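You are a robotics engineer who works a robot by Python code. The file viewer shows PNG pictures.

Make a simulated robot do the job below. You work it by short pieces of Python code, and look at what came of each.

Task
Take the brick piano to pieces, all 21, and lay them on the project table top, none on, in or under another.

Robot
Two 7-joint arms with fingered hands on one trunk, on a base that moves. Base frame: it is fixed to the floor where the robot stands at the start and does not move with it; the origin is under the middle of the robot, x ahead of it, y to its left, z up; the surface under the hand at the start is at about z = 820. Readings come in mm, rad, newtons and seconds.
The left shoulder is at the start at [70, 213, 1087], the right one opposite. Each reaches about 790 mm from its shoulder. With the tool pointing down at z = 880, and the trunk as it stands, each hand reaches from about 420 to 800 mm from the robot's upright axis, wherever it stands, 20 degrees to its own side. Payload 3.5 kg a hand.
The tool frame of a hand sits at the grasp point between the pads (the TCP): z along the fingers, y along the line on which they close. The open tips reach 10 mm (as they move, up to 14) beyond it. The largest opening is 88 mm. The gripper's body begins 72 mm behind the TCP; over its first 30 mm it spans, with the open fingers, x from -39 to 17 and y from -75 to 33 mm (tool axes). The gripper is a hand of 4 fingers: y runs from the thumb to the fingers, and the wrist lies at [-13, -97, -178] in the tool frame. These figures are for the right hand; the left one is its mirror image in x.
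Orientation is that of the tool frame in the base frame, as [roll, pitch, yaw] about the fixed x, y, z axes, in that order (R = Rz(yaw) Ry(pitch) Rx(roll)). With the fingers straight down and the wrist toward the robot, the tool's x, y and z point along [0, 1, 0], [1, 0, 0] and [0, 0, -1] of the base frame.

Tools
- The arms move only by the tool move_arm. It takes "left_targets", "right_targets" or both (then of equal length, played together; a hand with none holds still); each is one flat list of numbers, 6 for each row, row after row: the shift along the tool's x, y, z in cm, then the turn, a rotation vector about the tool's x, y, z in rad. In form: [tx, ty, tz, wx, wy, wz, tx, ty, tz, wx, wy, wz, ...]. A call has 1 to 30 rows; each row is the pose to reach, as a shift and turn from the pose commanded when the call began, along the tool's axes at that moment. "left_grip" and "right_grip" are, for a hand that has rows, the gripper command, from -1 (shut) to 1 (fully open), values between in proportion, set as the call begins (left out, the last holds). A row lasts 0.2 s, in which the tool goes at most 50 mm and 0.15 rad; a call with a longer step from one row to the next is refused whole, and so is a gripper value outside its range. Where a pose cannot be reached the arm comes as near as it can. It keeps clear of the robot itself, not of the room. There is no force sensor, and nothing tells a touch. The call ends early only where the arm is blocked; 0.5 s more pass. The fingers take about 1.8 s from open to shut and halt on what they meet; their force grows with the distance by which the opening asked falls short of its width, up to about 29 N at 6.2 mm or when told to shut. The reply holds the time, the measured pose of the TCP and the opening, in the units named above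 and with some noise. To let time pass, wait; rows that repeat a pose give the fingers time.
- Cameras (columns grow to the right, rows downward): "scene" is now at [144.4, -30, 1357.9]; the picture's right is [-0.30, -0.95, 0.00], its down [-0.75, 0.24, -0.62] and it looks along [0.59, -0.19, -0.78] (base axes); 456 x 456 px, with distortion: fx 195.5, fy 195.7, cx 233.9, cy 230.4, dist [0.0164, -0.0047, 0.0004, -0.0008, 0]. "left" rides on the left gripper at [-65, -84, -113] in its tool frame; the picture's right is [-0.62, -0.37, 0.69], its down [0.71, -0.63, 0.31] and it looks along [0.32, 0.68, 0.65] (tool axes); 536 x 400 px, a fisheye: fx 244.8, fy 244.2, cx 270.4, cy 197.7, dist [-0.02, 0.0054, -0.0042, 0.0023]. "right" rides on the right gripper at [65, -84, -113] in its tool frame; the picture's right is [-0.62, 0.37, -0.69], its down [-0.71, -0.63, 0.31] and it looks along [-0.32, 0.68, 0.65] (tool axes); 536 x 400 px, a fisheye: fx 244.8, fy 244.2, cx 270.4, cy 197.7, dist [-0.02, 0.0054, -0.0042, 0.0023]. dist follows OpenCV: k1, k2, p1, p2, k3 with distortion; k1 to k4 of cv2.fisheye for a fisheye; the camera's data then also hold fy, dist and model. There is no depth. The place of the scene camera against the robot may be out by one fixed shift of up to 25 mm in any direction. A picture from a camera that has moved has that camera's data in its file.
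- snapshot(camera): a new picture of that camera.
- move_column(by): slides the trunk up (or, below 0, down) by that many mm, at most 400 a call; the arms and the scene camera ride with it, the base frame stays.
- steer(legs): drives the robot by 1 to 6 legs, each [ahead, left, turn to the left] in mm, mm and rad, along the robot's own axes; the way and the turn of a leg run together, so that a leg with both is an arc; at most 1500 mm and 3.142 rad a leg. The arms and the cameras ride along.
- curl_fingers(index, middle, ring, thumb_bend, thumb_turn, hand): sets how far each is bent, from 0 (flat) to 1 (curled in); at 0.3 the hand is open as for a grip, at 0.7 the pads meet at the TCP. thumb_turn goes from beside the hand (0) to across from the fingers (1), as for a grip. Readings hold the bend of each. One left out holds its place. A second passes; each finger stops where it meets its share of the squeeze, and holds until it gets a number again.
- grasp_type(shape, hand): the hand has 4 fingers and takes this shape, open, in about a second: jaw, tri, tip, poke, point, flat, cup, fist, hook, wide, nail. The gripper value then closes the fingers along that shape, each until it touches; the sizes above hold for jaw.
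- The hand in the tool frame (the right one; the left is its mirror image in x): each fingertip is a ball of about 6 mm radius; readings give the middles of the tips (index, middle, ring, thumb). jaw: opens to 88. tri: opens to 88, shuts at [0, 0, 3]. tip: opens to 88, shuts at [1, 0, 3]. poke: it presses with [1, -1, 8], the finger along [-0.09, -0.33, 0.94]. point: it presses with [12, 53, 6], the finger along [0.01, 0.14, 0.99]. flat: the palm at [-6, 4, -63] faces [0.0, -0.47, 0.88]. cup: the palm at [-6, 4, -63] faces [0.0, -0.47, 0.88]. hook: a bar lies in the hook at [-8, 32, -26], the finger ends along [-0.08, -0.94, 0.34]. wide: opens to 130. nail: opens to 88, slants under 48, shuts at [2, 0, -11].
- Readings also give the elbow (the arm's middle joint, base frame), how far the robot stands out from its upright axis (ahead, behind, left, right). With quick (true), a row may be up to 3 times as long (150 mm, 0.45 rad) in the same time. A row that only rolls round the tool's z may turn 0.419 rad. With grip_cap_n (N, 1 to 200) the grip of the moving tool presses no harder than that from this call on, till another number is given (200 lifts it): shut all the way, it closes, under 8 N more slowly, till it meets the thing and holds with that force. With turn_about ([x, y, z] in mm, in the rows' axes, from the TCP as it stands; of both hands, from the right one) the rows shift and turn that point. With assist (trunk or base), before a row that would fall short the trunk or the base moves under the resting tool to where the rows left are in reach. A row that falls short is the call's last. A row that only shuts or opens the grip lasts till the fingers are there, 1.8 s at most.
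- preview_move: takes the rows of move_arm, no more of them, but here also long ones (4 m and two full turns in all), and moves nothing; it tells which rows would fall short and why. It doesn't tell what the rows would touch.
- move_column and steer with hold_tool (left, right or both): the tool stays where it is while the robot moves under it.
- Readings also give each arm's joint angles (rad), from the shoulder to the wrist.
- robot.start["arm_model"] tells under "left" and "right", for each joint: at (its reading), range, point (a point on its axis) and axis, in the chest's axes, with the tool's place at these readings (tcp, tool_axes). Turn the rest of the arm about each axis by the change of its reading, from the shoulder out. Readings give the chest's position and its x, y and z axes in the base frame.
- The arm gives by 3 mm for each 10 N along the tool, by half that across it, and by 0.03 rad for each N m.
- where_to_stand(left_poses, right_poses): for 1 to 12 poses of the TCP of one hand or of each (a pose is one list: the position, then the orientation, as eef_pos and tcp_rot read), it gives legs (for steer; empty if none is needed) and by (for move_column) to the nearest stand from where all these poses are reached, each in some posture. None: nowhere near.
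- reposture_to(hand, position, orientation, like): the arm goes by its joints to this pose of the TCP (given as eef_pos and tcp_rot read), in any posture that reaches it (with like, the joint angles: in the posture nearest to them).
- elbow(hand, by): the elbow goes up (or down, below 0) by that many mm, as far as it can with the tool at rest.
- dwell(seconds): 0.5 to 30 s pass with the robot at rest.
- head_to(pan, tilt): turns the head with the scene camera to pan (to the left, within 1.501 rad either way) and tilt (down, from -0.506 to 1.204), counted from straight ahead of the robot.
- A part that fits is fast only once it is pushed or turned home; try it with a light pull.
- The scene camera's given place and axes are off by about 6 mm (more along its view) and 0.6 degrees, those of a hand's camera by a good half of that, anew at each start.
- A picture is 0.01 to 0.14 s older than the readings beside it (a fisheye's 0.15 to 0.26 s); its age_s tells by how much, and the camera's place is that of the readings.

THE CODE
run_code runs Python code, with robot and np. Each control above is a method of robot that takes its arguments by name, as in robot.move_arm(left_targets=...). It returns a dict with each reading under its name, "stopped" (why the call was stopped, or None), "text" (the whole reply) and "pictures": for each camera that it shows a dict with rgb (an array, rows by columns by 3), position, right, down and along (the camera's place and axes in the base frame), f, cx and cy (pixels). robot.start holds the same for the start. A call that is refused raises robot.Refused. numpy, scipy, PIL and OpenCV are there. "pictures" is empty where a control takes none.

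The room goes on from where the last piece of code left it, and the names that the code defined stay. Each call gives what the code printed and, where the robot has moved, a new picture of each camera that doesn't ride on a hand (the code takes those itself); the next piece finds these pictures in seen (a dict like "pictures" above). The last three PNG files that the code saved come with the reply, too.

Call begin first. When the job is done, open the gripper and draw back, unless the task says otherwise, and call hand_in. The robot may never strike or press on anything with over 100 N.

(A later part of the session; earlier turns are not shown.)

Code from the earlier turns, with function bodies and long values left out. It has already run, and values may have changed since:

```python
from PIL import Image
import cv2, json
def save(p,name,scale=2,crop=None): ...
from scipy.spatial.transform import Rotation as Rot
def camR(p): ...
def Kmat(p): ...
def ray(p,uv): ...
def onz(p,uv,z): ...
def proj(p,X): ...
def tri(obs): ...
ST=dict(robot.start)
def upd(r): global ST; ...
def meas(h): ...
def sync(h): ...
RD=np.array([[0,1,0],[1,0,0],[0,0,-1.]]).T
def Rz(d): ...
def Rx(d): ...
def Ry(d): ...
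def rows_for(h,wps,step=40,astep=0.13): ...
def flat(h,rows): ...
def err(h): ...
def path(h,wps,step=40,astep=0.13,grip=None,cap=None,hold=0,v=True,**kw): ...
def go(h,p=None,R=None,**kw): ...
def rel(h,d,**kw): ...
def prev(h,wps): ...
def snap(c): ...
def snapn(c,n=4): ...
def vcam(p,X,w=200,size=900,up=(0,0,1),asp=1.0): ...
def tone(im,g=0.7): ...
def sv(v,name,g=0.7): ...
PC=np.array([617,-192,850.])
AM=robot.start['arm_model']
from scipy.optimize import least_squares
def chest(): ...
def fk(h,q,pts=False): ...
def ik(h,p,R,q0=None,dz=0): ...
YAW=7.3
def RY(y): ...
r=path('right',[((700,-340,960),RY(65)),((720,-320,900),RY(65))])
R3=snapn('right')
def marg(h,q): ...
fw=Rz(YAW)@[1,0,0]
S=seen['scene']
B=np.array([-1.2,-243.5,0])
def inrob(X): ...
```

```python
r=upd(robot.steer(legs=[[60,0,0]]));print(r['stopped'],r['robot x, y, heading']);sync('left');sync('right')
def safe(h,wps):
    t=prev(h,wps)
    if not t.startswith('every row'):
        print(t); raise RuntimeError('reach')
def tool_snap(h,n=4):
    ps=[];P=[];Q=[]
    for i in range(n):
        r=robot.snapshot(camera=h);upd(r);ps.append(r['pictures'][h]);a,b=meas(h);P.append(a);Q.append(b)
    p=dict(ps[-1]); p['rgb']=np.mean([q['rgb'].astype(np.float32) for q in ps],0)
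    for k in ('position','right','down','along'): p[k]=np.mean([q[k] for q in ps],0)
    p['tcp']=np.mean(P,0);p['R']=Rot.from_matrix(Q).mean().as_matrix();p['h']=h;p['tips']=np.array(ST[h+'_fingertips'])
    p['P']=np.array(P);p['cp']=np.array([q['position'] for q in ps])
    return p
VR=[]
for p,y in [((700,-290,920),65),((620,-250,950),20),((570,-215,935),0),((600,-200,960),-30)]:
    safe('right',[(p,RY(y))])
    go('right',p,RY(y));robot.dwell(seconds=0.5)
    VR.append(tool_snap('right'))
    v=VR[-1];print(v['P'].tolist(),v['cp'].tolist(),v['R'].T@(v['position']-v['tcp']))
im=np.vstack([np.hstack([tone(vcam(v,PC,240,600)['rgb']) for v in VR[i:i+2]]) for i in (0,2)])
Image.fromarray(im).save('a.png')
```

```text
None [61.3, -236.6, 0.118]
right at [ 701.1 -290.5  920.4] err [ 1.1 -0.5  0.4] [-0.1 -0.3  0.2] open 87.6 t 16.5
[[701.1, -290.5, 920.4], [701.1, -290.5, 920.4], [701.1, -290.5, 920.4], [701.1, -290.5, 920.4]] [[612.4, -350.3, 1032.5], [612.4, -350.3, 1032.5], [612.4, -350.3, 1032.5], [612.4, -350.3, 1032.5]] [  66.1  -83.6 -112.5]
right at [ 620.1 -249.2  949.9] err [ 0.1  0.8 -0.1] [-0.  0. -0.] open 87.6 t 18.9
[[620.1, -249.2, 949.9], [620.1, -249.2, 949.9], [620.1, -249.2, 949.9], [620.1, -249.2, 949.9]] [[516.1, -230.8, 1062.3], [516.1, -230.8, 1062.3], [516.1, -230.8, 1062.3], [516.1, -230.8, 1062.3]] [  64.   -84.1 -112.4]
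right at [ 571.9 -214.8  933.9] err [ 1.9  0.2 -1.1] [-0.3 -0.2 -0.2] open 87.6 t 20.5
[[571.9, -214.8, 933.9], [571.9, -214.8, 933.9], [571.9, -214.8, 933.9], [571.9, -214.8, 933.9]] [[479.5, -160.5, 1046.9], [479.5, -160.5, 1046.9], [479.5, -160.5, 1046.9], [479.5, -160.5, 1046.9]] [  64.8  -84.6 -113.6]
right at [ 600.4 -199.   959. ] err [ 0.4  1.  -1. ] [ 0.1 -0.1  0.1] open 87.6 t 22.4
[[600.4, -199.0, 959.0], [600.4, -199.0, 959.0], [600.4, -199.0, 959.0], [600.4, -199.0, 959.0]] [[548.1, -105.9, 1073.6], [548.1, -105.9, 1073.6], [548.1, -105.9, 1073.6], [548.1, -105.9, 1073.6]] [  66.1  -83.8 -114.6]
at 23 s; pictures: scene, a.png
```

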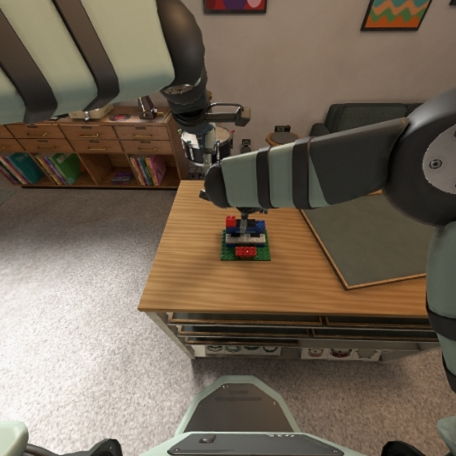

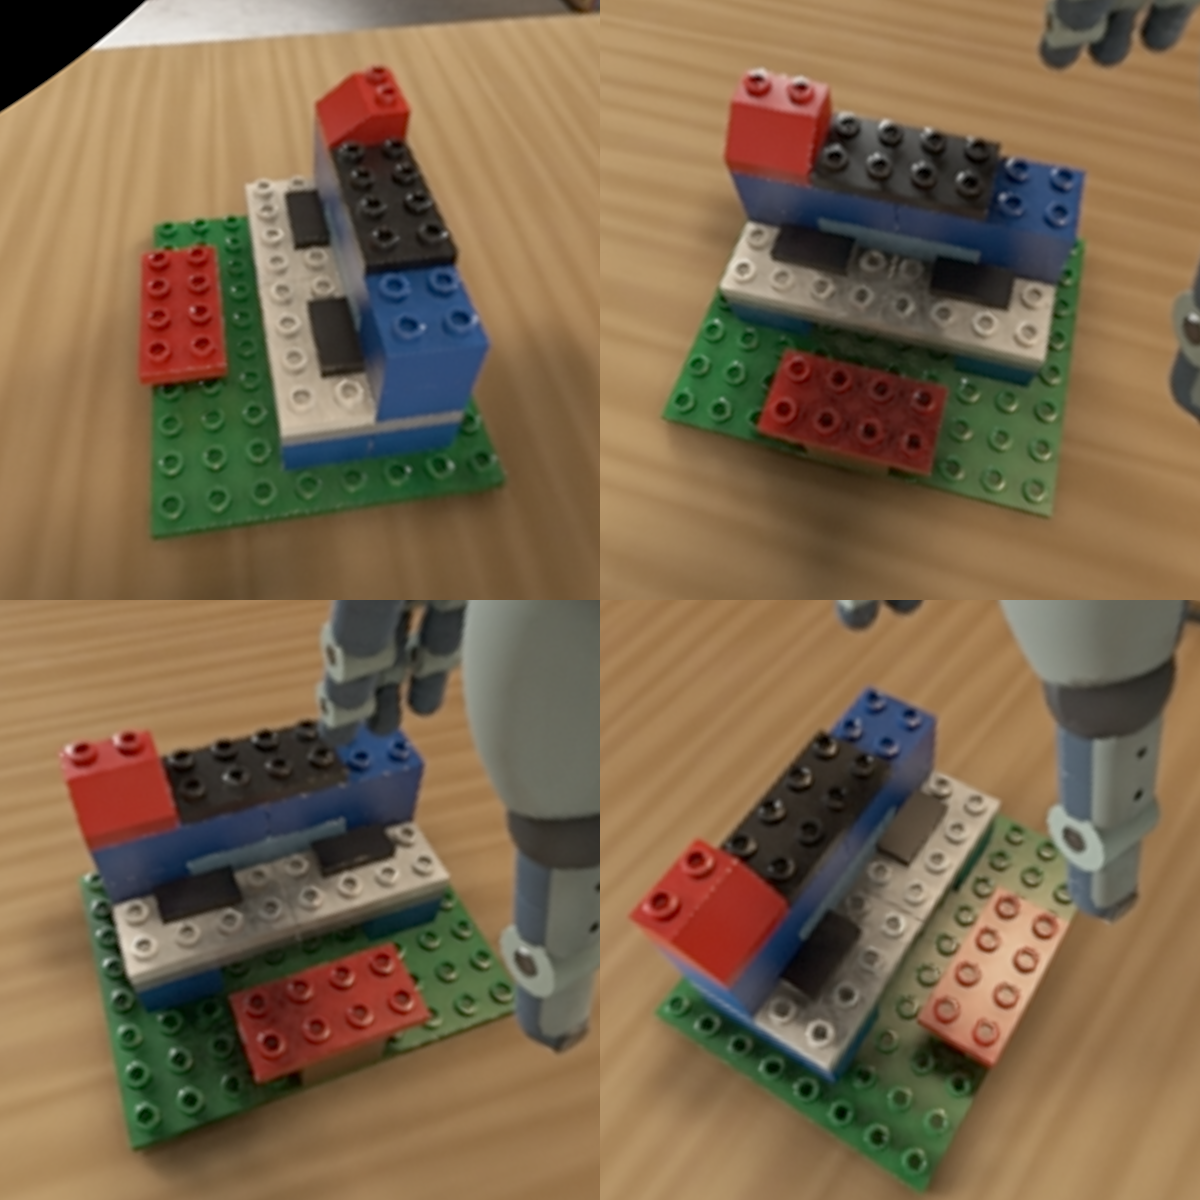

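```python
picks=[
[('g',0,9,170,504),('g',7,9,484,461),('g',3,9,309,485),('g',0,0,167,228),('r',0,3,159,260),('r',1,3,198,254),('r',0,6,158,349),('r',1,6,202,344),('w',3,8,301,396),('w',4,8,349,391),('w',3,1,264,187),('b',5,8,408,323),('b',6,8,461,317),('b',5,7,394,284),('b',6,7,443,279),('k',5,6,385,235),('k',6,6,432,230),('k',5,3,350,151),('s',6,1,377,73),('s',6,2,386,93)],
[('g',0,0,685,400),('g',0,9,1038,492),('g',2,9,1046,410),('g',2,0,714,331),('r',0,3,785,409),('r',1,3,798,369),('r',0,6,914,440),('r',1,6,924,397),('w',3,1,744,268),('w',4,1,757,235),('w',3,8,1027,331),('w',4,8,1033,295),('b',5,8,1058,211),('b',6,8,1062,177),('b',5,7,1012,202),('b',6,7,1017,168),('k',5,3,834,156),('k',6,3,846,125),('k',5,6,969,181),('s',6,1,757,80),('s',6,2,801,89)],
[('g',0,0,146,1113),('g',0,1,190,1100),('g',1,0,137,1072),('g',0,8,466,1001),('r',0,3,271,1042),('r',1,3,257,1001),('r',0,6,403,999),('r',1,6,382,962),('w',3,1,144,944),('w',4,1,135,910),('w',3,8,424,863),('w',4,8,404,832),('b',5,8,399,748),('b',5,7,361,756),('k',5,3,192,785),('k',6,3,180,758),('k',5,6,321,755),('s',6,1,80,751),('s',6,2,128,741)],
[('g',0,0,914,1160),('g',7,0,677,1003),('g',3,0,806,1088),('r',0,3,986,1031),('r',1,3,947,1008),('r',0,6,1045,926),('r',1,6,1007,906),('w',3,1,820,1032),('w',4,1,782,1009),('w',3,8,977,802),('w',4,8,942,786),('b',5,8,909,717),('b',6,8,874,701),('b',6,7,851,728),('k',5,3,781,866),('k',6,3,742,846),('k',6,6,825,745),('s',6,1,660,902),('s',6,2,696,860)]]
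def v2raw(p,vc,uv):
    return proj(p,p['position']+100*ray(vc,uv))
OBS=[]
for k,(p,pk) in enumerate(zip(VR,picks)):
    vc=vcam(p,PC,240,600)
    uv=np.array([(a[3]%600,a[4]%600) for a in pk],float)
    OBS.append((p,pk,v2raw(p,vc,uv)))
M0={}
M0['right']=(np.array([65,-84,-113.]),Rot.from_matrix([v['R'].T@camR(v) for v in VR]).mean().as_matrix())
F=np.diag([-1,1,1.]);M0['left']=(F@M0['right'][0],F@M0['right'][1]@F)
def mkcam(p,mt,dp=np.zeros(6)):
    t,Rm=M0[p['h']];R=Rot.from_rotvec(dp[3:]).as_matrix()@p['R'];q=dict(p)
    q['position']=p['tcp']+dp[:3]+R@(t+mt[:3]);C=R@Rot.from_rotvec(mt[3:]).as_matrix()@Rm
    q['right'],q['down'],q['along']=C.T;return q
LV='grwbks'
def resid(x,OBS=OBS):
    mt=x[:6];x0,y0,yaw,pit=x[6:10];H=dict(zip(LV,x[10:16]));out=[mt[:3]/3,mt[3:]/0.008]
    for k,(p,pk,uv) in enumerate(OBS):
        dp=x[16+6*k:22+6*k];q=mkcam(p,mt,dp)
        X=np.array([[(a[1]-3.5)*pit,(4.5-a[2])*pit,H[a[0]]] for a in pk])@Rz(yaw).T+[x0,y0,0]
        out+=[(proj(q,X)-uv).ravel()/0.4,dp[:3]/0.7,dp[3:]/0.002]
    return np.concatenate(out)
x=np.r_[np.zeros(6),617,-192,7,16,828,853,860,892,898,911,np.zeros(24)]
s=least_squares(resid,x,x_scale='jac');x=s.x
sd=np.sqrt(np.diag(np.linalg.inv(s.jac.T@s.jac)))
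print(np.round(x[:16],3).tolist());print(np.round(sd[:16],3).tolist());print(np.sqrt(np.mean(s.fun**2)));print(np.round(x[16:].reshape(-1,6),4).tolist())
```

```text
[-1.127, 0.932, 0.073, -0.01, 0.008, 0.006, 619.447, -185.658, 6.689, 15.872, 830.971, 856.034, 862.992, 894.481, 900.799, 913.629]
[1.381, 1.994, 2.999, 0.002, 0.002, 0.007, 0.947, 0.776, 0.396, 0.176, 3.937, 3.748, 3.71, 3.514, 3.48, 3.418]
0.9183207553565202
[[-0.2739, 0.6168, -1.1777, 0.0013, 0.0006, -0.0028], [0.1048, -0.7403, -0.3263, 0.0004, -0.0011, 0.0009], [-0.1082, -0.6084, 0.4986, -0.0009, 0.0009, 0.0009], [0.2774, 0.7319, 1.0053, 0.0007, 0.0004, 0.0007]]
at 23 s; pictures: none, as the robot has not moved
```

```python
def avg_pose(h,n=3):
    P=[];Q=[]
    for i in range(n):
        upd(robot.dwell(seconds=0.5));a,b=meas(h);P.append(a);Q.append(b)
    return np.mean(P,0),Rot.from_matrix(Q).mean().as_matrix()
MT={'right':x[:6].copy(),'left':np.zeros(6)}
def look(h,n=3):
    ps=[];P=[];Q=[]
    for i in range(n):
        upd(robot.dwell(seconds=0.5))
        r=robot.snapshot(camera=h);upd(r);ps.append(r['pictures'][h]);a,b=meas(h);P.append(a);Q.append(b)
    p=dict(ps[-1]); p['rgb']=np.mean([q['rgb'].astype(np.float32) for q in ps],0)
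    p['tcp']=np.mean(P,0);p['R']=Rot.from_matrix(Q).mean().as_matrix();p['h']=h;p['tips']=np.array(ST[h+'_fingertips'])
    return mkcam(p,MT[h])
MP=np.array([619.4,-185.7,827.5]);YAW=6.7
def W(X): return np.array(X,float)@Rz(YAW).T+MP
def Mc(X): return (np.array(X,float)-MP)@Rz(YAW)
def RM(yaw=0,roll=0,pitch=0):
    # roll about model X (+: hand body leans to the right), pitch about model Y (+: body leans away from robot)
    return Rz(YAW)@Rx(roll)@Ry(pitch)@Rz(yaw)@RD
def campos(h,p,R): return Mc(p+R@M0[h][0])
for p,R in [(W((-40,-130,60)),RM(20,0,-25)),(W((0,-110,110)),RM(10,40,0)),(W((40,-60,130)),RM(10,-10,25))]:
    print(campos('right',p,R),ik('right',p,R)[1],Mc(p+R@[-13,-97,-178]),Mc(p+R@[0,-56,0]))
```

```text
[-179.4  -97.6  119.7] 0.013193127013047923 [-193.8 -175.4  184.7] [ -87.7 -149.2   37.8]
[ -94.  -144.8  228.3] 0.0009945360325245088 [ -93.3 -247.1  227.3] [ -55.1 -117.4  103.7]
[  2.6  13.4 261.4] 0.0016304642054285196 [ 30.7 -54.3 332.8] [-10.  -65.5 154.6]
at 23 s; pictures: none, as the robot has not moved
```

```python
V2=[]
for wp in [[(W((20,-140,130)),RM(15,0,-10)),(W((20,-140,55)),RM(25,0,-30))],[(W((20,-140,120)),RM(25,10,-10)),(W((50,-50,135)),RM(30,35,0))],[(W((40,-60,135)),RM(10,-10,22))]]:
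    safe('right',wp);path('right',wp);V2.append(look('right'))
go('right',W((-30,-200,160)),RM(10))
def sheet(vs,name,X=None,w=240,size=600,nc=2):
    ims=[tone(vcam(v,PC if X is None else X,w,size)['rgb']) for v in vs]
    while len(ims)%nc: ims.append(ims[0]*0)
    Image.fromarray(np.vstack([np.hstack(ims[i:i+nc]) for i in range(0,len(ims),nc)])).save(name)
sheet(V2,'a.png')
```

```text
right at [ 656.5 -323.   882.4] err [ 0.9 -0.6 -0.1] [ 0.  -0.2 -0.2] open 87.6 t 25.4
right at [ 676.2 -228.6  962.8] err [1.3 0.9 0.3] [-0.4  0.   0.3] open 87.6 t 28.7
right at [ 666.3 -239.4  962.7] err [0.2 1.2 0.2] [-0.  -0.3 -0.1] open 87.6 t 32.7
right at [ 612.2 -386.2  986.9] err [-0.7  1.6 -0.6] [ 0.1 -0.1 -0. ] open 87.6 t 36.2
at 36 s; pictures: scene, a.png
```

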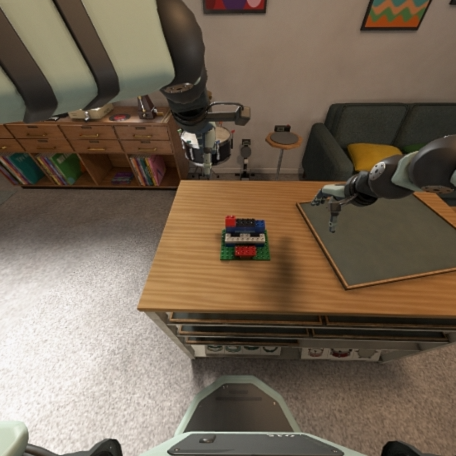

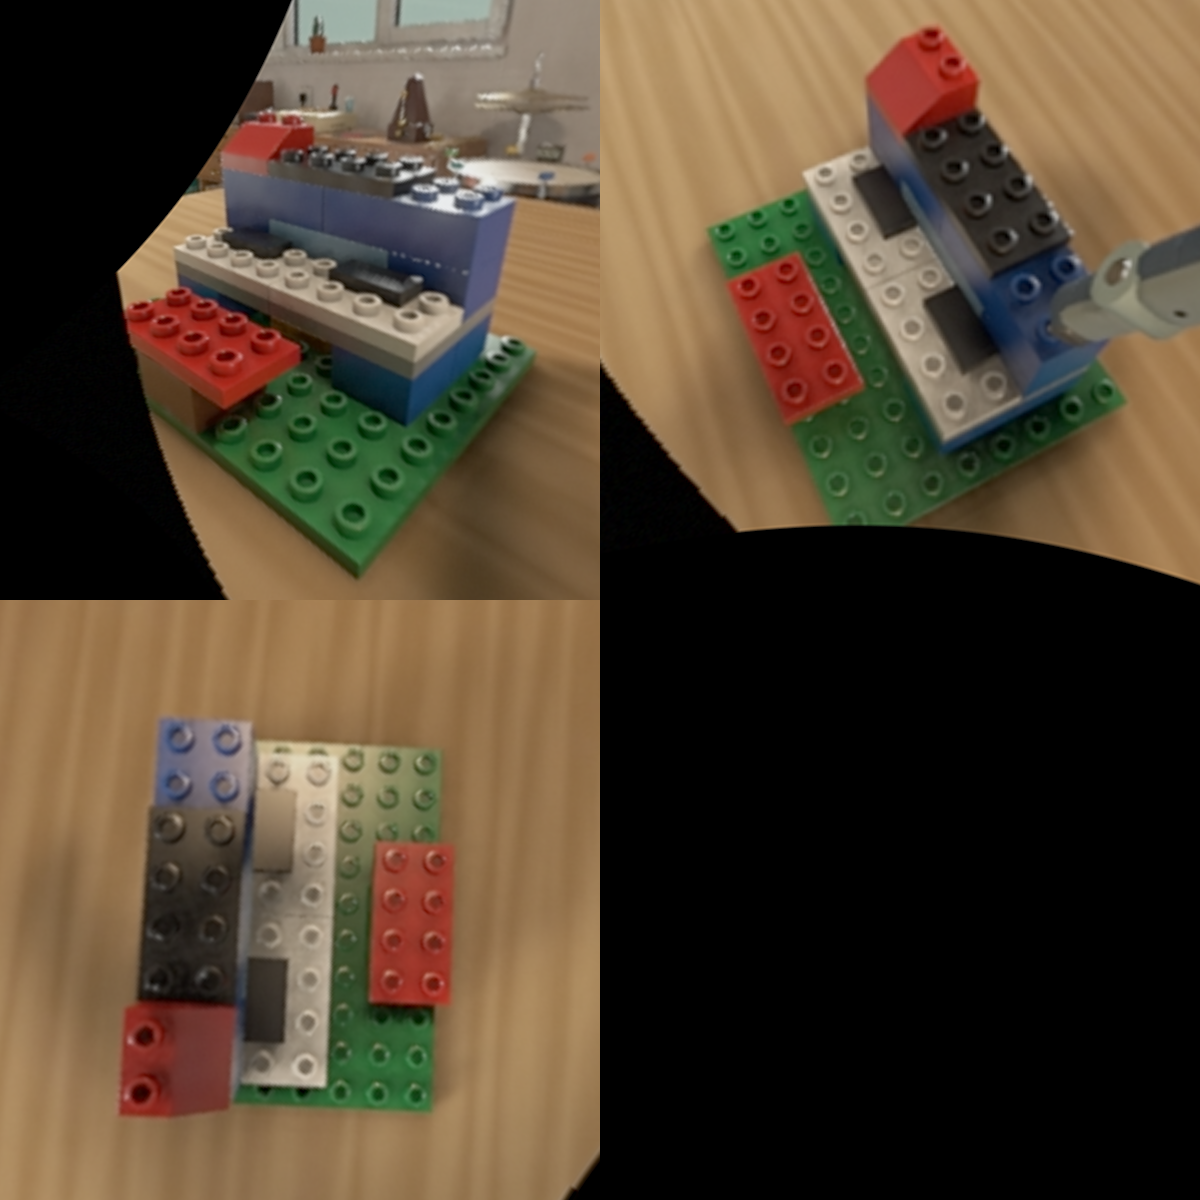

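```python
sv(vcam(V2[0],W((0,0,25)),150,1000,asp=0.8),'a.png',0.55)
VL=[]
for wp in [[(W((-40,100,200)),RM(-10))],[(W((20,140,130)),RM(-15,0,-10)),(W((10,110,55)),RM(-5,0,-33))],[(W((10,120,130)),RM(-25,-10,-10)),(W((50,50,140)),RM(-30,-30,0))],[(W((80,110,110)),RM(-65,0,0))],[(W((40,60,135)),RM(-10,10,22))],[(W((-30,50,120)),RM(10,0,0))]]:
    safe('left',wp);path('left',wp);VL.append(look('left'))
VL=VL[1:]
go('left',W((-30,200,160)),RM(-10))
sheet(VL,'b.png',nc=3,size=500)
sv(vcam(VL[0],W((0,0,25)),150,1000,asp=0.8),'c.png',0.55)
```

```text
left at [ 569.5  -91.5 1029.2] err [ 1.5 -0.5  1.7] [-0.2  0.   0.2] open 87.5 t 37.7
left at [615.1 -75.6 884.2] err [-1.4 -0.3  1.7] [0.1 0.1 0. ] open 87.7 t 41.2
left at [ 663.6 -129.3  968.6] err [0.4 0.9 1.1] [ 0.1 -0.1  0.2] open 87.7 t 44.7
left at [685.7 -67.5 939.6] err [-0.3 -0.4  2.1] [0.1 0.  0.1] open 87.7 t 48.3
left at [ 651.1 -121.4  964.5] err [-1.  0.  2.] [ 0.2 -0.2 -0.1] open 87.7 t 52.3
left at [ 582.6 -140.4  948.3] err [-1.2 -0.9  0.8] [-0.1  0.1 -0. ] open 87.7 t 55.3
left at [563.4  12.1 988.8] err [-2.9  2.7  1.3] [ 0.1 -0.  -0.1] open 87.7 t 58.1
at 58 s; pictures: scene, a.png, b.png, c.png
```

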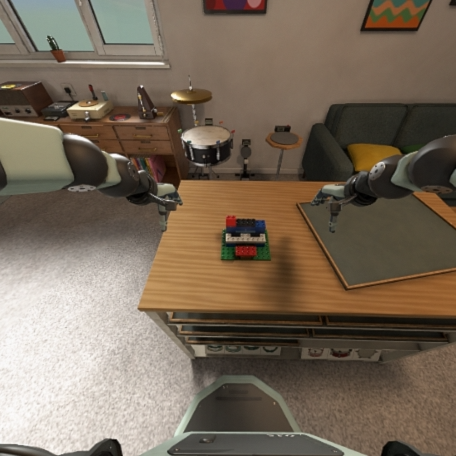

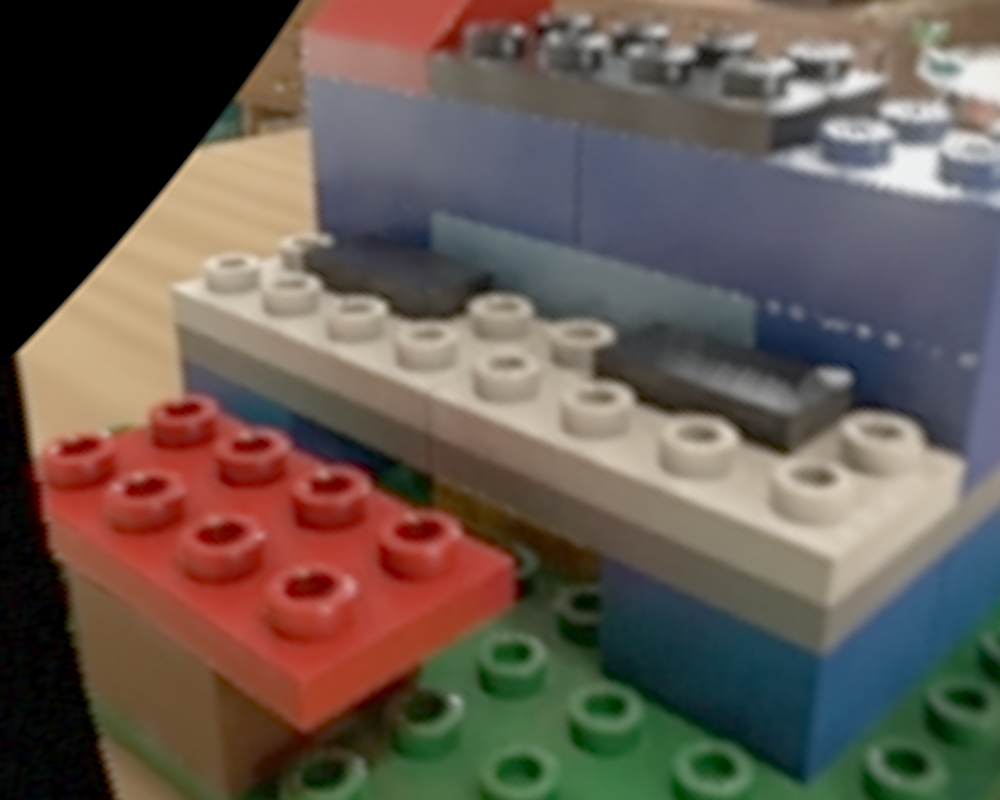

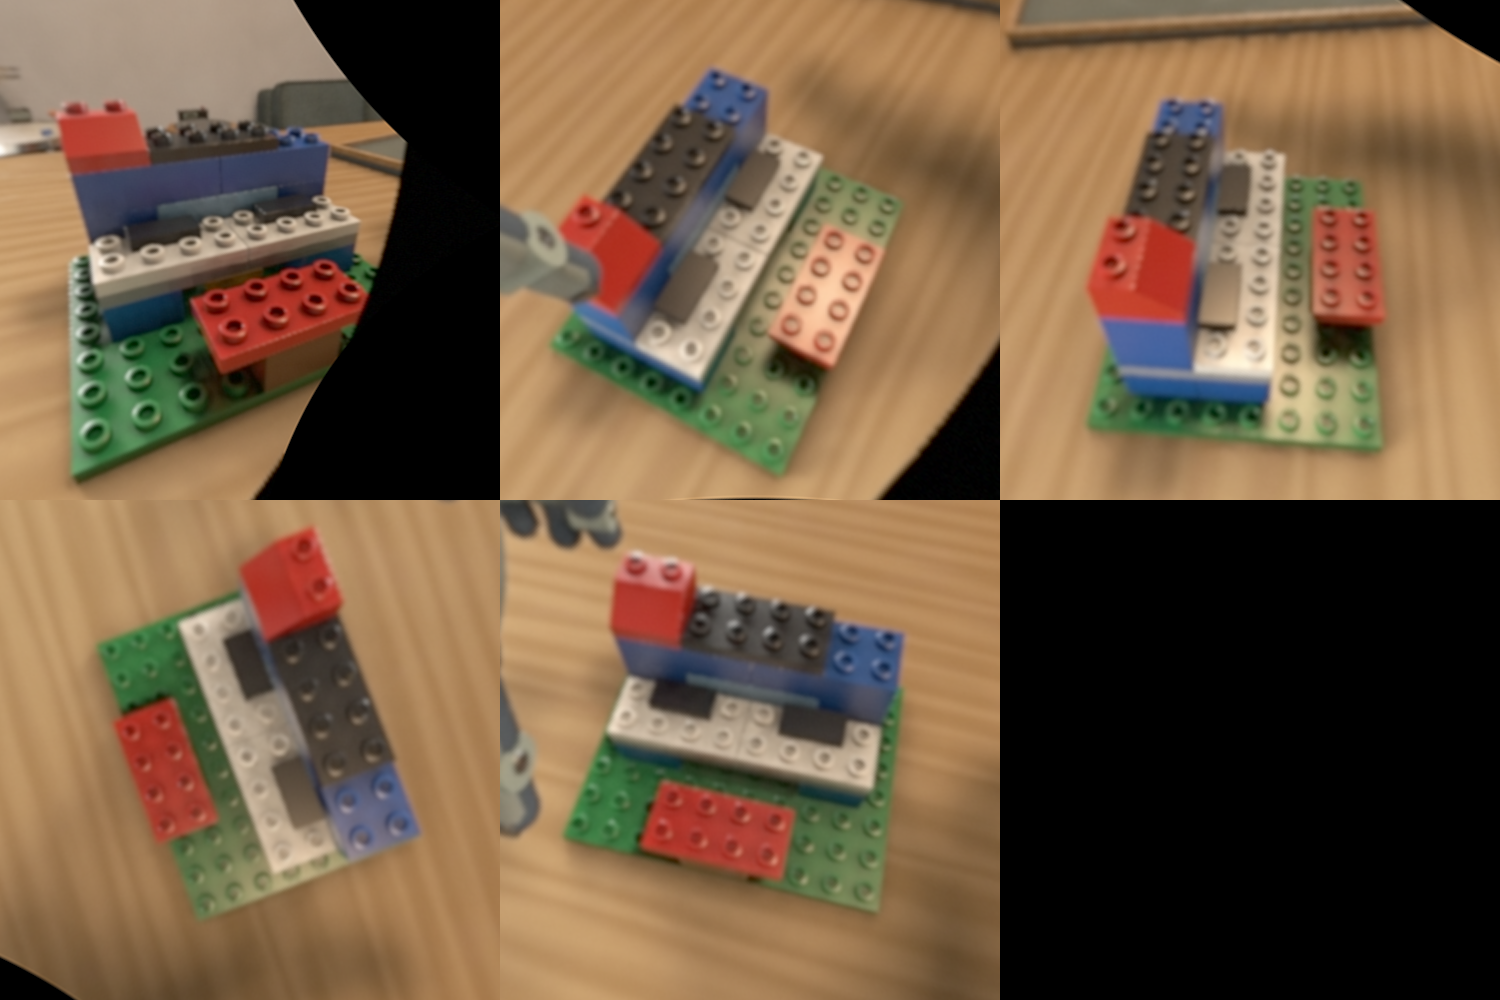

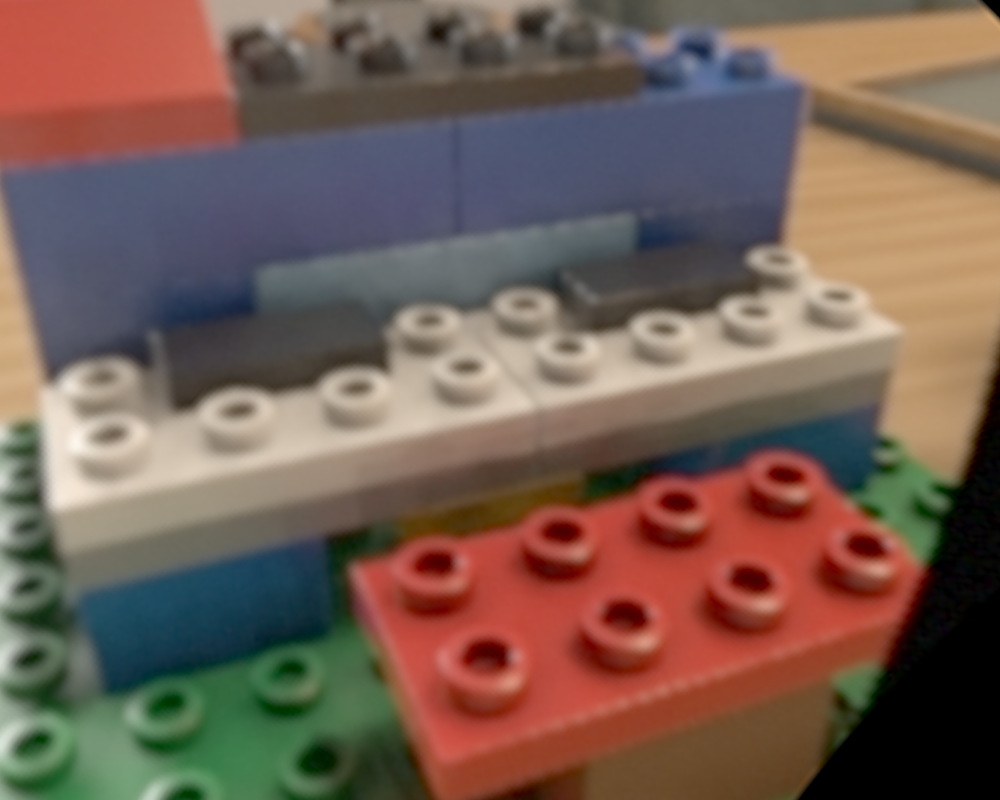

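```python
pk2=[[('g',0,9,352,515),('g',0,8,306,481),('g',0,7,265,453),('g',1,9,388,478),('g',2,9,418,447),('g',7,9,515,343),('r',0,6,226,359),('r',1,6,264,340),('r',1,3,178,295),('w',3,8,409,316),('w',4,8,432,299),('w',3,1,195,240),('b',5,8,468,198),('b',6,8,490,190),('b',5,7,425,190)],
[('g',0,0,723,232),('g',1,0,756,218),('g',0,8,836,484),('g',7,9,1104,391),('r',0,3,748,286),('r',1,3,787,270),('r',0,6,795,390),('r',1,6,838,371),('w',3,1,825,174),('w',3,8,954,403),('w',4,8,995,384),('k',5,3,933,138),('k',5,6,1002,240),('k',6,6,1043,221),('b',5,7,1026,286),('s',6,1,931,37),('s',6,2,953,63)],
[('g',0,0,415,1093),('g',0,9,425,763),('g',2,9,353,760),('r',0,3,433,984),('r',1,3,392,981),('r',0,6,436,861),('r',1,6,396,859),('w',3,1,306,1065),('w',3,8,318,772),('b',5,8,227,737),('b',6,8,180,736),('b',5,7,224,784),('k',5,6,219,829),('k',6,6,170,827),('s',6,1,141,1091),('s',6,2,146,1035)]]
pkl=[[('g',0,0,94,433),('g',0,1,146,413),('g',1,0,91,392),('r',0,3,232,328),('r',1,3,217,298),('r',1,6,324,268),('r',0,6,350,288),('w',3,1,110,260),('w',4,1,107,243),('w',3,8,340,212),('s',6,1,73,106),('s',6,2,114,104)],
[('g',0,0,773,447),('g',0,9,887,205),('g',7,0,568,335),('r',0,3,824,342),('r',1,3,791,325),('r',0,6,865,254),('r',1,6,833,240),('w',3,1,691,349),('w',4,1,659,332),('w',3,8,802,159),('b',5,8,747,92),('b',6,8,718,79),('k',5,3,655,214),('k',5,6,715,129),('s',6,2,588,211)],
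[('g',0,0,1365,425),('g',7,0,1106,407),('g',0,9,1351,187),('r',0,3,1366,299),('r',1,3,1330,298),('r',0,6,1361,218),('r',1,6,1329,217),('w',3,1,1254,349),('w',4,1,1215,347),('w',3,8,1269,159),('s',6,1,1114,264),('s',6,2,1123,228),('b',5,8,1208,107),('b',6,8,1175,106)],
[('g',0,0,110,650),('g',0,9,207,901),('r',0,3,130,731),('r',1,3,161,720),('r',0,6,164,825),('r',1,6,196,814),('w',3,1,198,629),('w',3,8,282,850),('b',5,8,361,837),('b',6,8,398,824),('b',6,7,385,786),('s',6,1,303,546),('s',6,2,320,585)],
[('g',0,0,580,824),('g',0,9,868,890),('r',0,3,659,829),('r',1,3,671,797),('r',0,6,770,853),('r',1,6,776,821),('w',3,1,626,715),('w',3,8,858,765),('w',4,8,863,735),('b',5,8,882,667),('b',6,8,886,640),('b',5,7,844,660),('s',6,1,636,563),('s',6,2,672,569)]]
OB=list(OBS)
for vs,pks,sz in ((V2,pk2,600),(VL,pkl,500)):
    for p,pk in zip(vs,pks):
        vc=vcam(p,PC,240,sz);uv=np.array([(a[3]%sz,a[4]%sz) for a in pk],float);OB.append((p,pk,v2raw(p,vc,uv)))
def resid(x,OBS=OB):
    mts={'right':x[:6],'left':x[6:12]};x0,y0,yaw,pit=x[12:16];H=dict(zip(LV,x[16:22]));out=[x[:3]/2.5,x[3:6]/0.008,x[6:9]/2.5,x[9:12]/0.008]
    for k,(p,pk,uv) in enumerate(OBS):
        dp=x[22+6*k:28+6*k];q=mkcam(p,mts[p['h']],dp)
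        X=np.array([[(a[1]-3.5)*pit,(4.5-a[2])*pit,H[a[0]]] for a in pk])@Rz(yaw).T+[x0,y0,0]
        out+=[(proj(q,X)-uv).ravel()/0.4,dp[:3]/(0.7 if k<4 else 0.45),dp[3:]/0.0015]
    return np.concatenate(out)
x=np.r_[MT['right'],np.zeros(6),619,-186,7,16,831,856,863,894,900,913,np.zeros(6*len(OB))]
s=least_squares(resid,x,x_scale='jac',loss='soft_l1',f_scale=2);x=s.x
sd=np.sqrt(np.diag(np.linalg.inv(s.jac.T@s.jac)))
print(np.round(x[:22],3).tolist());print(np.round(sd[:22],3).tolist());print(np.sqrt(np.mean(s.fun**2)));print(np.round(x[22:].reshape(-1,6),4).tolist())
```

```text
[-0.315, 1.021, 0.72, -0.006, 0.006, 0.005, 0.409, -3.28, -3.893, 0.005, 0.003, -0.004, 618.761, -185.563, 6.768, 15.9, 829.705, 854.92, 861.785, 893.437, 899.71, 912.602]
[0.617, 0.812, 0.641, 0.002, 0.001, 0.002, 0.655, 0.853, 0.672, 0.002, 0.002, 0.002, 0.474, 0.427, 0.13, 0.062, 0.666, 0.609, 0.588, 0.528, 0.53, 0.502]
1.0390357660536254
[[-0.1514, 0.6201, -0.8324, 0.0019, 0.0009, -0.0027], [-0.0447, -0.9894, -0.0122, 0.0003, -0.0003, 0.0002], [-0.4625, -1.0316, 0.6206, -0.0004, 0.0004, 0.0004], [-0.2046, 0.2746, 1.0578, 0.0003, 0.0, 0.0003], [-0.0388, 1.0653, 0.045, 0.0007, 0.0011, -0.0004], [-0.6228, 0.0412, -0.3552, -0.0004, -0.0007, 0.0008], [0.6721, -0.2564, -0.1436, -0.0014, -0.0001, 0.0013], [0.4979, -0.4475, -0.1646, 0.0009, -0.0009, 0.0], [-0.0141, 0.3453, 0.8384, -0.0018, 0.0018, 0.0008], [0.8949, 0.3187, -0.1194, 0.001, 0.0001, 0.001], [-0.0939, -0.7233, -0.3561, -0.0007, 0.0001, -0.0005], [-0.8158, 0.1957, 0.1445, 0.0011, 0.0001, -0.0014]]
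at 58 s; pictures: none, as the robot has not moved
```

```python
MT={'right':x[:6].copy(),'left':x[6:12].copy()}
CV=[mkcam(p,MT[p['h']],x[22+6*k:28+6*k]) for k,(p,_,_) in enumerate(OB)]
YAW=6.77;PT=15.9;PH=6.36;MP=np.array([618.8,-185.6,825.5])
# name: (i0,ni,j0,nj,level0,levels,studs)
PCS={'base':(0,8,0,10,-0.75,0.75,1),'brown':(0,2,4,2,0,3,1),'seat':(0,2,3,4,3,1,1),
'legFL':(3,2,1,2,0,3,1),'legBL':(5,2,1,2,0,3,1),'legFR':(3,2,7,2,0,3,1),'legBR':(5,2,7,2,0,3,1),'pedal':(4,1,4,2,0,1,0),
'greyL':(3,4,1,4,3,1,1),'greyR':(3,4,5,4,3,1,1),'whiteL':(3,2,1,4,4,1,1),'whiteR':(3,2,5,4,4,1,1),'tileL':(4,1,2,2,5,1,0),'tileR':(4,1,6,2,5,1,0),
'w1L':(5,2,1,2,4,3,1),'w1M':(5,2,3,4,4,3,1),'w1R':(5,2,7,2,4,3,1),'w2L':(5,2,1,4,7,3,1),'w2R':(5,2,5,4,7,3,1),'lid':(5,2,3,4,10,1,1),'slope':(5,2,1,2,10,3,0)}
def box(n):
    i,ni,j,nj,l,nl,_=PCS[n]
    return np.array([(i-4)*PT,(5-j-nj)*PT,l*PH]),np.array([(i+ni-4)*PT,(5-j)*PT,(l+nl)*PH])
def drawline(im,vc,a,b,col):
    q=proj(vc,np.array([a,b]))
    if np.abs(q).max()<5000: cv2.line(im,tuple((q[0]*8).astype(int)),tuple((q[1]*8).astype(int)),col,1,cv2.LINE_AA,3)
def drawbox(im,vc,lo,hi,T=None,col=(255,255,0)):
    T=T or W
    c=np.array([[(lo,hi)[a][0],(lo,hi)[b][1],(lo,hi)[d][2]] for a in (0,1) for b in (0,1) for d in (0,1)]);c=T(c)
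    for a in range(8):
        for b in (1,2,4):
            if not a&b: drawline(im,vc,c[a],c[a|b],col)
def over(p,names,X=(0,0,30),w=200,size=900,asp=1.0,g=0.65,tips=False):
    vc=vcam(p,W(X),w,size,asp=asp);im=np.ascontiguousarray(tone(vc['rgb'],g))
    for n in names: drawbox(im,vc,*box(n))
    if tips:
        for t in p['tips']:
            P=p['tcp']+p['R']@t;q=proj(vc,P)[0];rad=6*vc['f']/np.dot(P-vc['position'],vc['along'])
            if np.abs(q).max()<5000 and rad>0: cv2.circle(im,tuple(q.astype(int)),int(rad),(255,0,255),1,cv2.LINE_AA)
    return im
Image.fromarray(over(CV[4],['base','seat','legFR','whiteR','w2R','lid','pedal','tileR'],(0,-20,20),190,1200)).save('a.png')
Image.fromarray(over(CV[7],['base','seat','legFL','whiteL','w2L','slope','pedal','tileL'],(0,20,25),190,1200)).save('b.png')
```

```text
at 58 s; pictures: a.png, b.png
```

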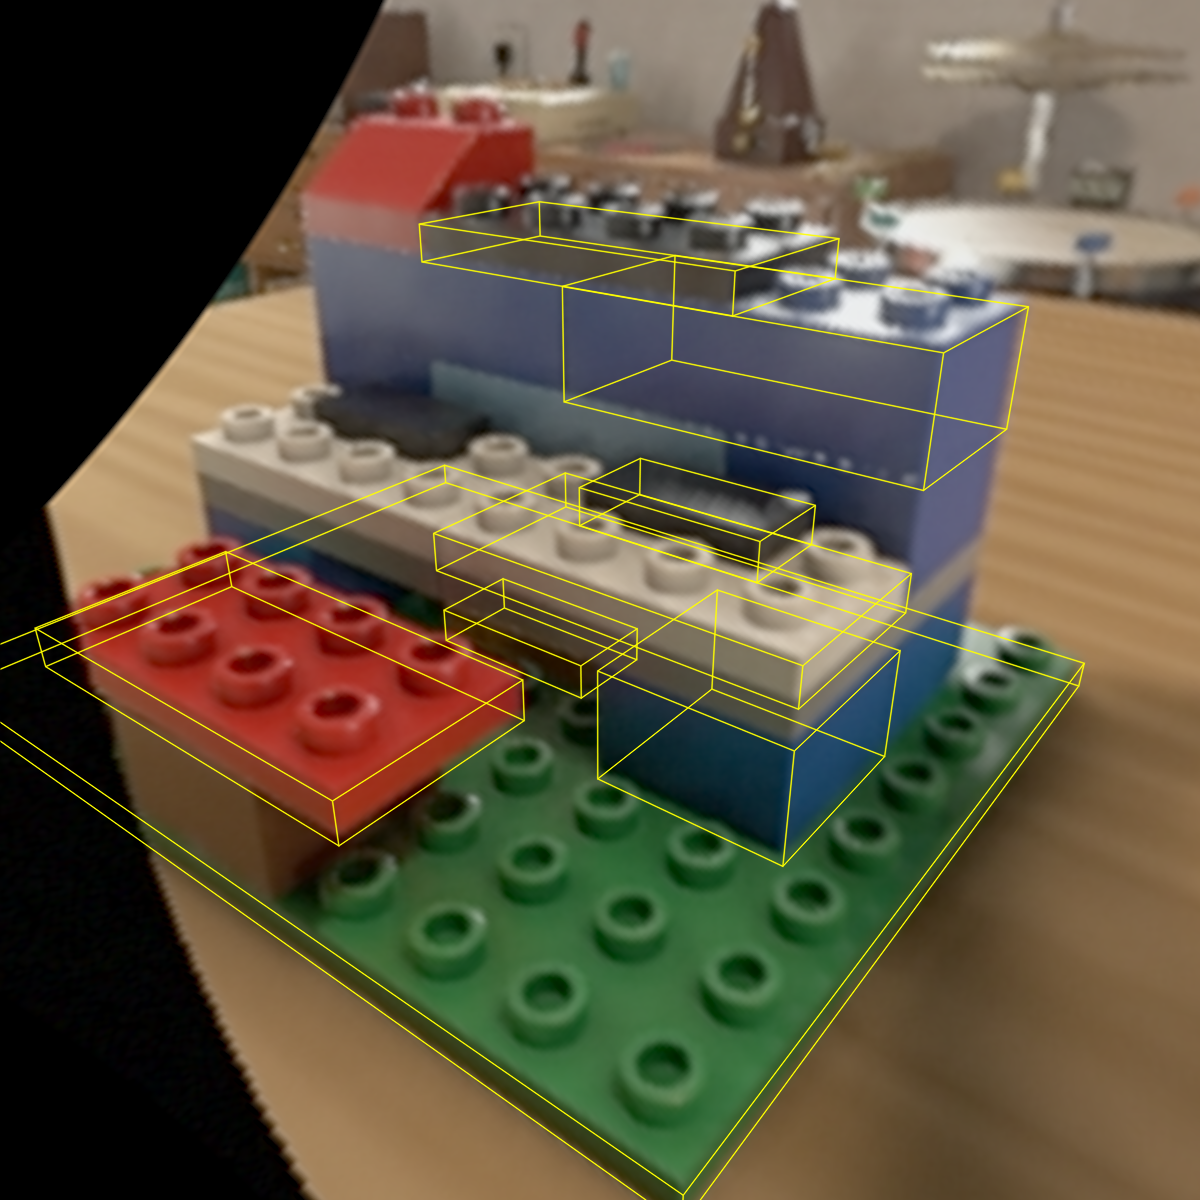

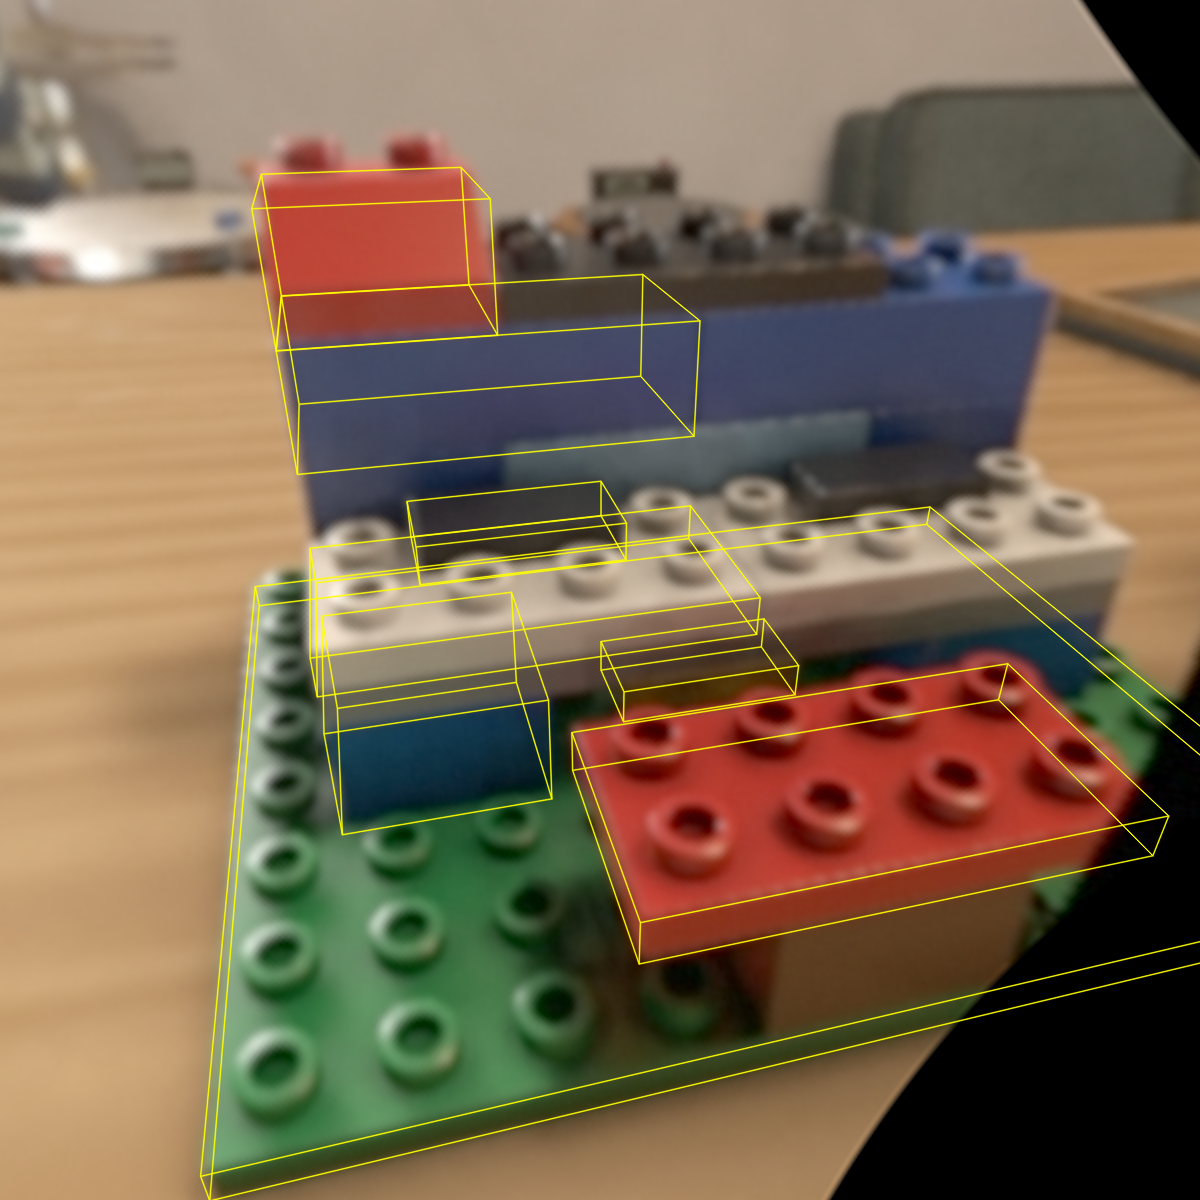

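```python
MP[2]=826.5
def grip(h,g,cap=None,n=1,v=True):
    a={h+'_targets':[0.]*6*n,h+'_grip':float(g)}
    if cap is not None:a['grip_cap_n']=cap
    r=upd(robot.move_arm(**a))
    if v: print(h,'grip',g,'open',ST[h+'_opening'],'tips',ST[h+'_fingertips'],'bend',ST[h+'_bend'],r['stopped'])
    return r
def shape(h,s):
    r=upd(robot.grasp_type(shape=s,hand=h));print(h,s,ST[h+'_opening'],ST[h+'_fingertips'],ST[h+'_bend']);return r
ims=[]
for s_ in ['jaw','tri','tip','nail']:
    shape('right',s_)
    for g in (0.3,0,-0.3,-0.6,-0.9):
        grip('right',g);
        if g==-0.3:
            p=look('right',1);ims.append(tone(vcam(p,p['tcp']+p['R']@[0,0,-15],130,500)['rgb']))
for s_ in ['poke','point']:
    shape('right',s_);p=look('right',1);ims.append(tone(vcam(p,p['tcp']+p['R']@[0,10,-15],130,500)['rgb']))
Image.fromarray(np.vstack([np.hstack(ims[:3]),np.hstack(ims[3:])])).save('a.png')
```

```text
right jaw 87.6 [[4.8, 49.4, 1.5], [-9.3, 50.3, 2.9], [-23.3, 50.4, -0.8], [0.5, -50.5, 2.1]] [0.3, 0.3, 0.3, 0.3, 0.97]
right grip 0.3 open 56.9 tips [[5.1, 34.1, 2.8], [-8.8, 34.3, 2.6], [-22.9, 34.7, -0.3], [-0.3, -34.3, 2.9]] bend [0.44, 0.44, 0.44, 0.44, 0.99] None
right grip 0 open 42.6 tips [[4.6, 27.6, 3.4], [-9.1, 27.9, 2.6], [-23.3, 29.4, 0.7], [-0.4, -28.1, 3.0]] bend [0.5, 0.5, 0.5, 0.51, 1.0] None
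right grip -0.3 open 30.3 tips [[4.3, 21.8, 2.7], [-9.2, 21.5, 3.0], [-22.6, 21.9, -1.2], [0.2, -20.6, 2.6]] bend [0.57, 0.57, 0.56, 0.56, 1.0] None
right grip -0.6 open 19.0 tips [[5.0, 13.0, 2.5], [-10.4, 14.2, 2.5], [-22.6, 14.5, -0.3], [-0.2, -13.4, 1.9]] bend [0.64, 0.63, 0.62, 0.6, 1.0] None
right grip -0.9 open 4.8 tips [[4.8, 5.8, 2.1], [-9.3, 4.8, 1.8], [-22.9, 9.9, -0.2], [0.0, -2.4, -0.2]] bend [0.71, 0.71, 0.68, 0.74, 1.0] None
right tri 82.1 [[6.7, 49.2, 1.6], [-6.7, 47.6, 3.8], [-20.7, -7.1, -44.0], [-0.1, -48.8, 1.6]] [0.3, 0.32, 0.94, 0.35, 0.98]
right grip 0.3 open 57.0 tips [[6.8, 34.1, 3.5], [-6.4, 34.6, 3.0], [-21.1, -6.8, -47.3], [0.7, -34.3, 3.1]] bend [0.44, 0.43, 0.95, 0.45, 0.99] None
right grip 0 open 42.7 tips [[7.5, 27.7, 3.0], [-6.9, 26.2, 3.2], [-21.0, -6.1, -46.0], [0.5, -28.3, 3.6]] bend [0.5, 0.5, 0.95, 0.51, 1.0] None
right grip -0.3 open 30.5 tips [[7.5, 19.4, 2.9], [-7.3, 20.2, 2.4], [-21.1, -5.9, -47.1], [-0.5, -19.9, 2.3]] bend [0.57, 0.57, 0.95, 0.55, 1.0] None
right grip -0.6 open 18.2 tips [[7.6, 13.7, 3.4], [-6.9, 13.2, 3.2], [-21.2, -5.9, -46.1], [0.0, -14.0, 1.5]] bend [0.63, 0.64, 0.95, 0.62, 1.0] None
right grip -0.9 open 5.9 tips [[7.1, 6.4, 2.0], [-8.4, 4.2, 1.0], [-20.9, -5.6, -48.8], [1.6, -0.8, 0.1]] bend [0.71, 0.71, 0.97, 0.75, 1.0] None
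right tip 85.1 [[0.6, 48.4, 2.6], [-7.6, -3.9, -39.3], [-20.8, -6.2, -46.1], [-0.6, -49.2, 2.1]] [0.31, 0.92, 0.95, 0.32, 0.98]
right grip 0.3 open 58.5 tips [[-0.2, 35.1, 2.9], [-7.2, -2.9, -38.7], [-20.8, -6.2, -46.1], [-0.1, -34.9, 3.6]] bend [0.43, 0.93, 0.95, 0.43, 1.0] None
right grip 0 open 42.5 tips [[0.0, 27.0, 2.4], [-6.7, -3.1, -40.0], [-20.8, -6.2, -46.1], [-0.1, -27.8, 3.3]] bend [0.5, 0.93, 0.95, 0.51, 1.0] None
right grip -0.3 open 29.4 tips [[-0.1, 21.6, 4.3], [-6.6, -2.3, -38.5], [-20.8, -6.2, -46.1], [-0.7, -21.3, 3.6]] bend [0.55, 0.93, 0.95, 0.56, 1.0] None
right grip -0.6 open 15.5 tips [[0.1, 11.8, 2.9], [-6.8, -3.4, -40.7], [-21.1, -6.1, -47.3], [0.3, -13.8, 2.0]] bend [0.64, 0.93, 0.95, 0.63, 1.0] None
right grip -0.9 open 5.5 tips [[1.5, 2.6, 0.4], [-7.3, -2.8, -43.9], [-20.9, -5.9, -50.2], [-2.6, -3.1, 0.5]] bend [0.72, 0.96, 0.98, 0.69, 1.0] None
right nail 80.5 [[0.4, 45.7, 3.2], [-6.7, -3.4, -40.8], [-21.0, -6.1, -47.2], [-0.1, -48.7, 2.1]] [0.31, 0.93, 0.95, 0.34, 0.98]
right grip 0.3 open 56.9 tips [[0.0, 34.3, -5.5], [-6.4, -2.9, -38.9], [-20.6, -5.9, -46.1], [-0.4, -35.4, -6.1]] bend [0.48, 0.93, 0.95, 0.38, 1.0] None
right grip 0 open 43.0 tips [[0.7, 28.0, -9.6], [-6.4, -2.9, -38.9], [-20.9, -7.0, -47.0], [-0.1, -27.2, -10.7]] bend [0.57, 0.93, 0.95, 0.38, 1.0] None
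right grip -0.3 open 30.4 tips [[0.6, 19.9, -11.1], [-7.3, -3.8, -40.5], [-21.2, -6.3, -46.1], [0.7, -22.4, -12.2]] bend [0.68, 0.93, 0.95, 0.46, 1.0] None
right grip -0.6 open 18.2 tips [[1.9, 15.0, -11.2], [-7.1, -2.9, -40.2], [-20.4, -5.4, -47.0], [1.2, -16.4, -11.4]] bend [0.72, 0.93, 0.95, 0.5, 1.0] None
right grip -0.9 open 5.6 tips [[3.3, 6.7, -10.3], [-7.1, -2.9, -40.2], [-21.0, -6.3, -46.5], [1.8, -8.9, -12.4]] bend [0.75, 0.93, 0.95, 0.5, 1.0] None
right poke 0.2 [[0.7, 5.5, 3.8], [-7.6, -3.4, -34.4], [-20.6, -5.9, -39.9], [10.2, 2.0, -30.8]] [0.69, 0.9, 0.91, 1.0, 0.93]
right point 0.2 [[12.8, 54.3, -0.4], [-8.5, -6.8, -44.1], [-21.0, -8.3, -48.8], [16.1, 28.7, -22.7]] [0.27, 0.96, 0.97, 0.98, 0.6]
at 93 s; pictures: scene, a.png
```

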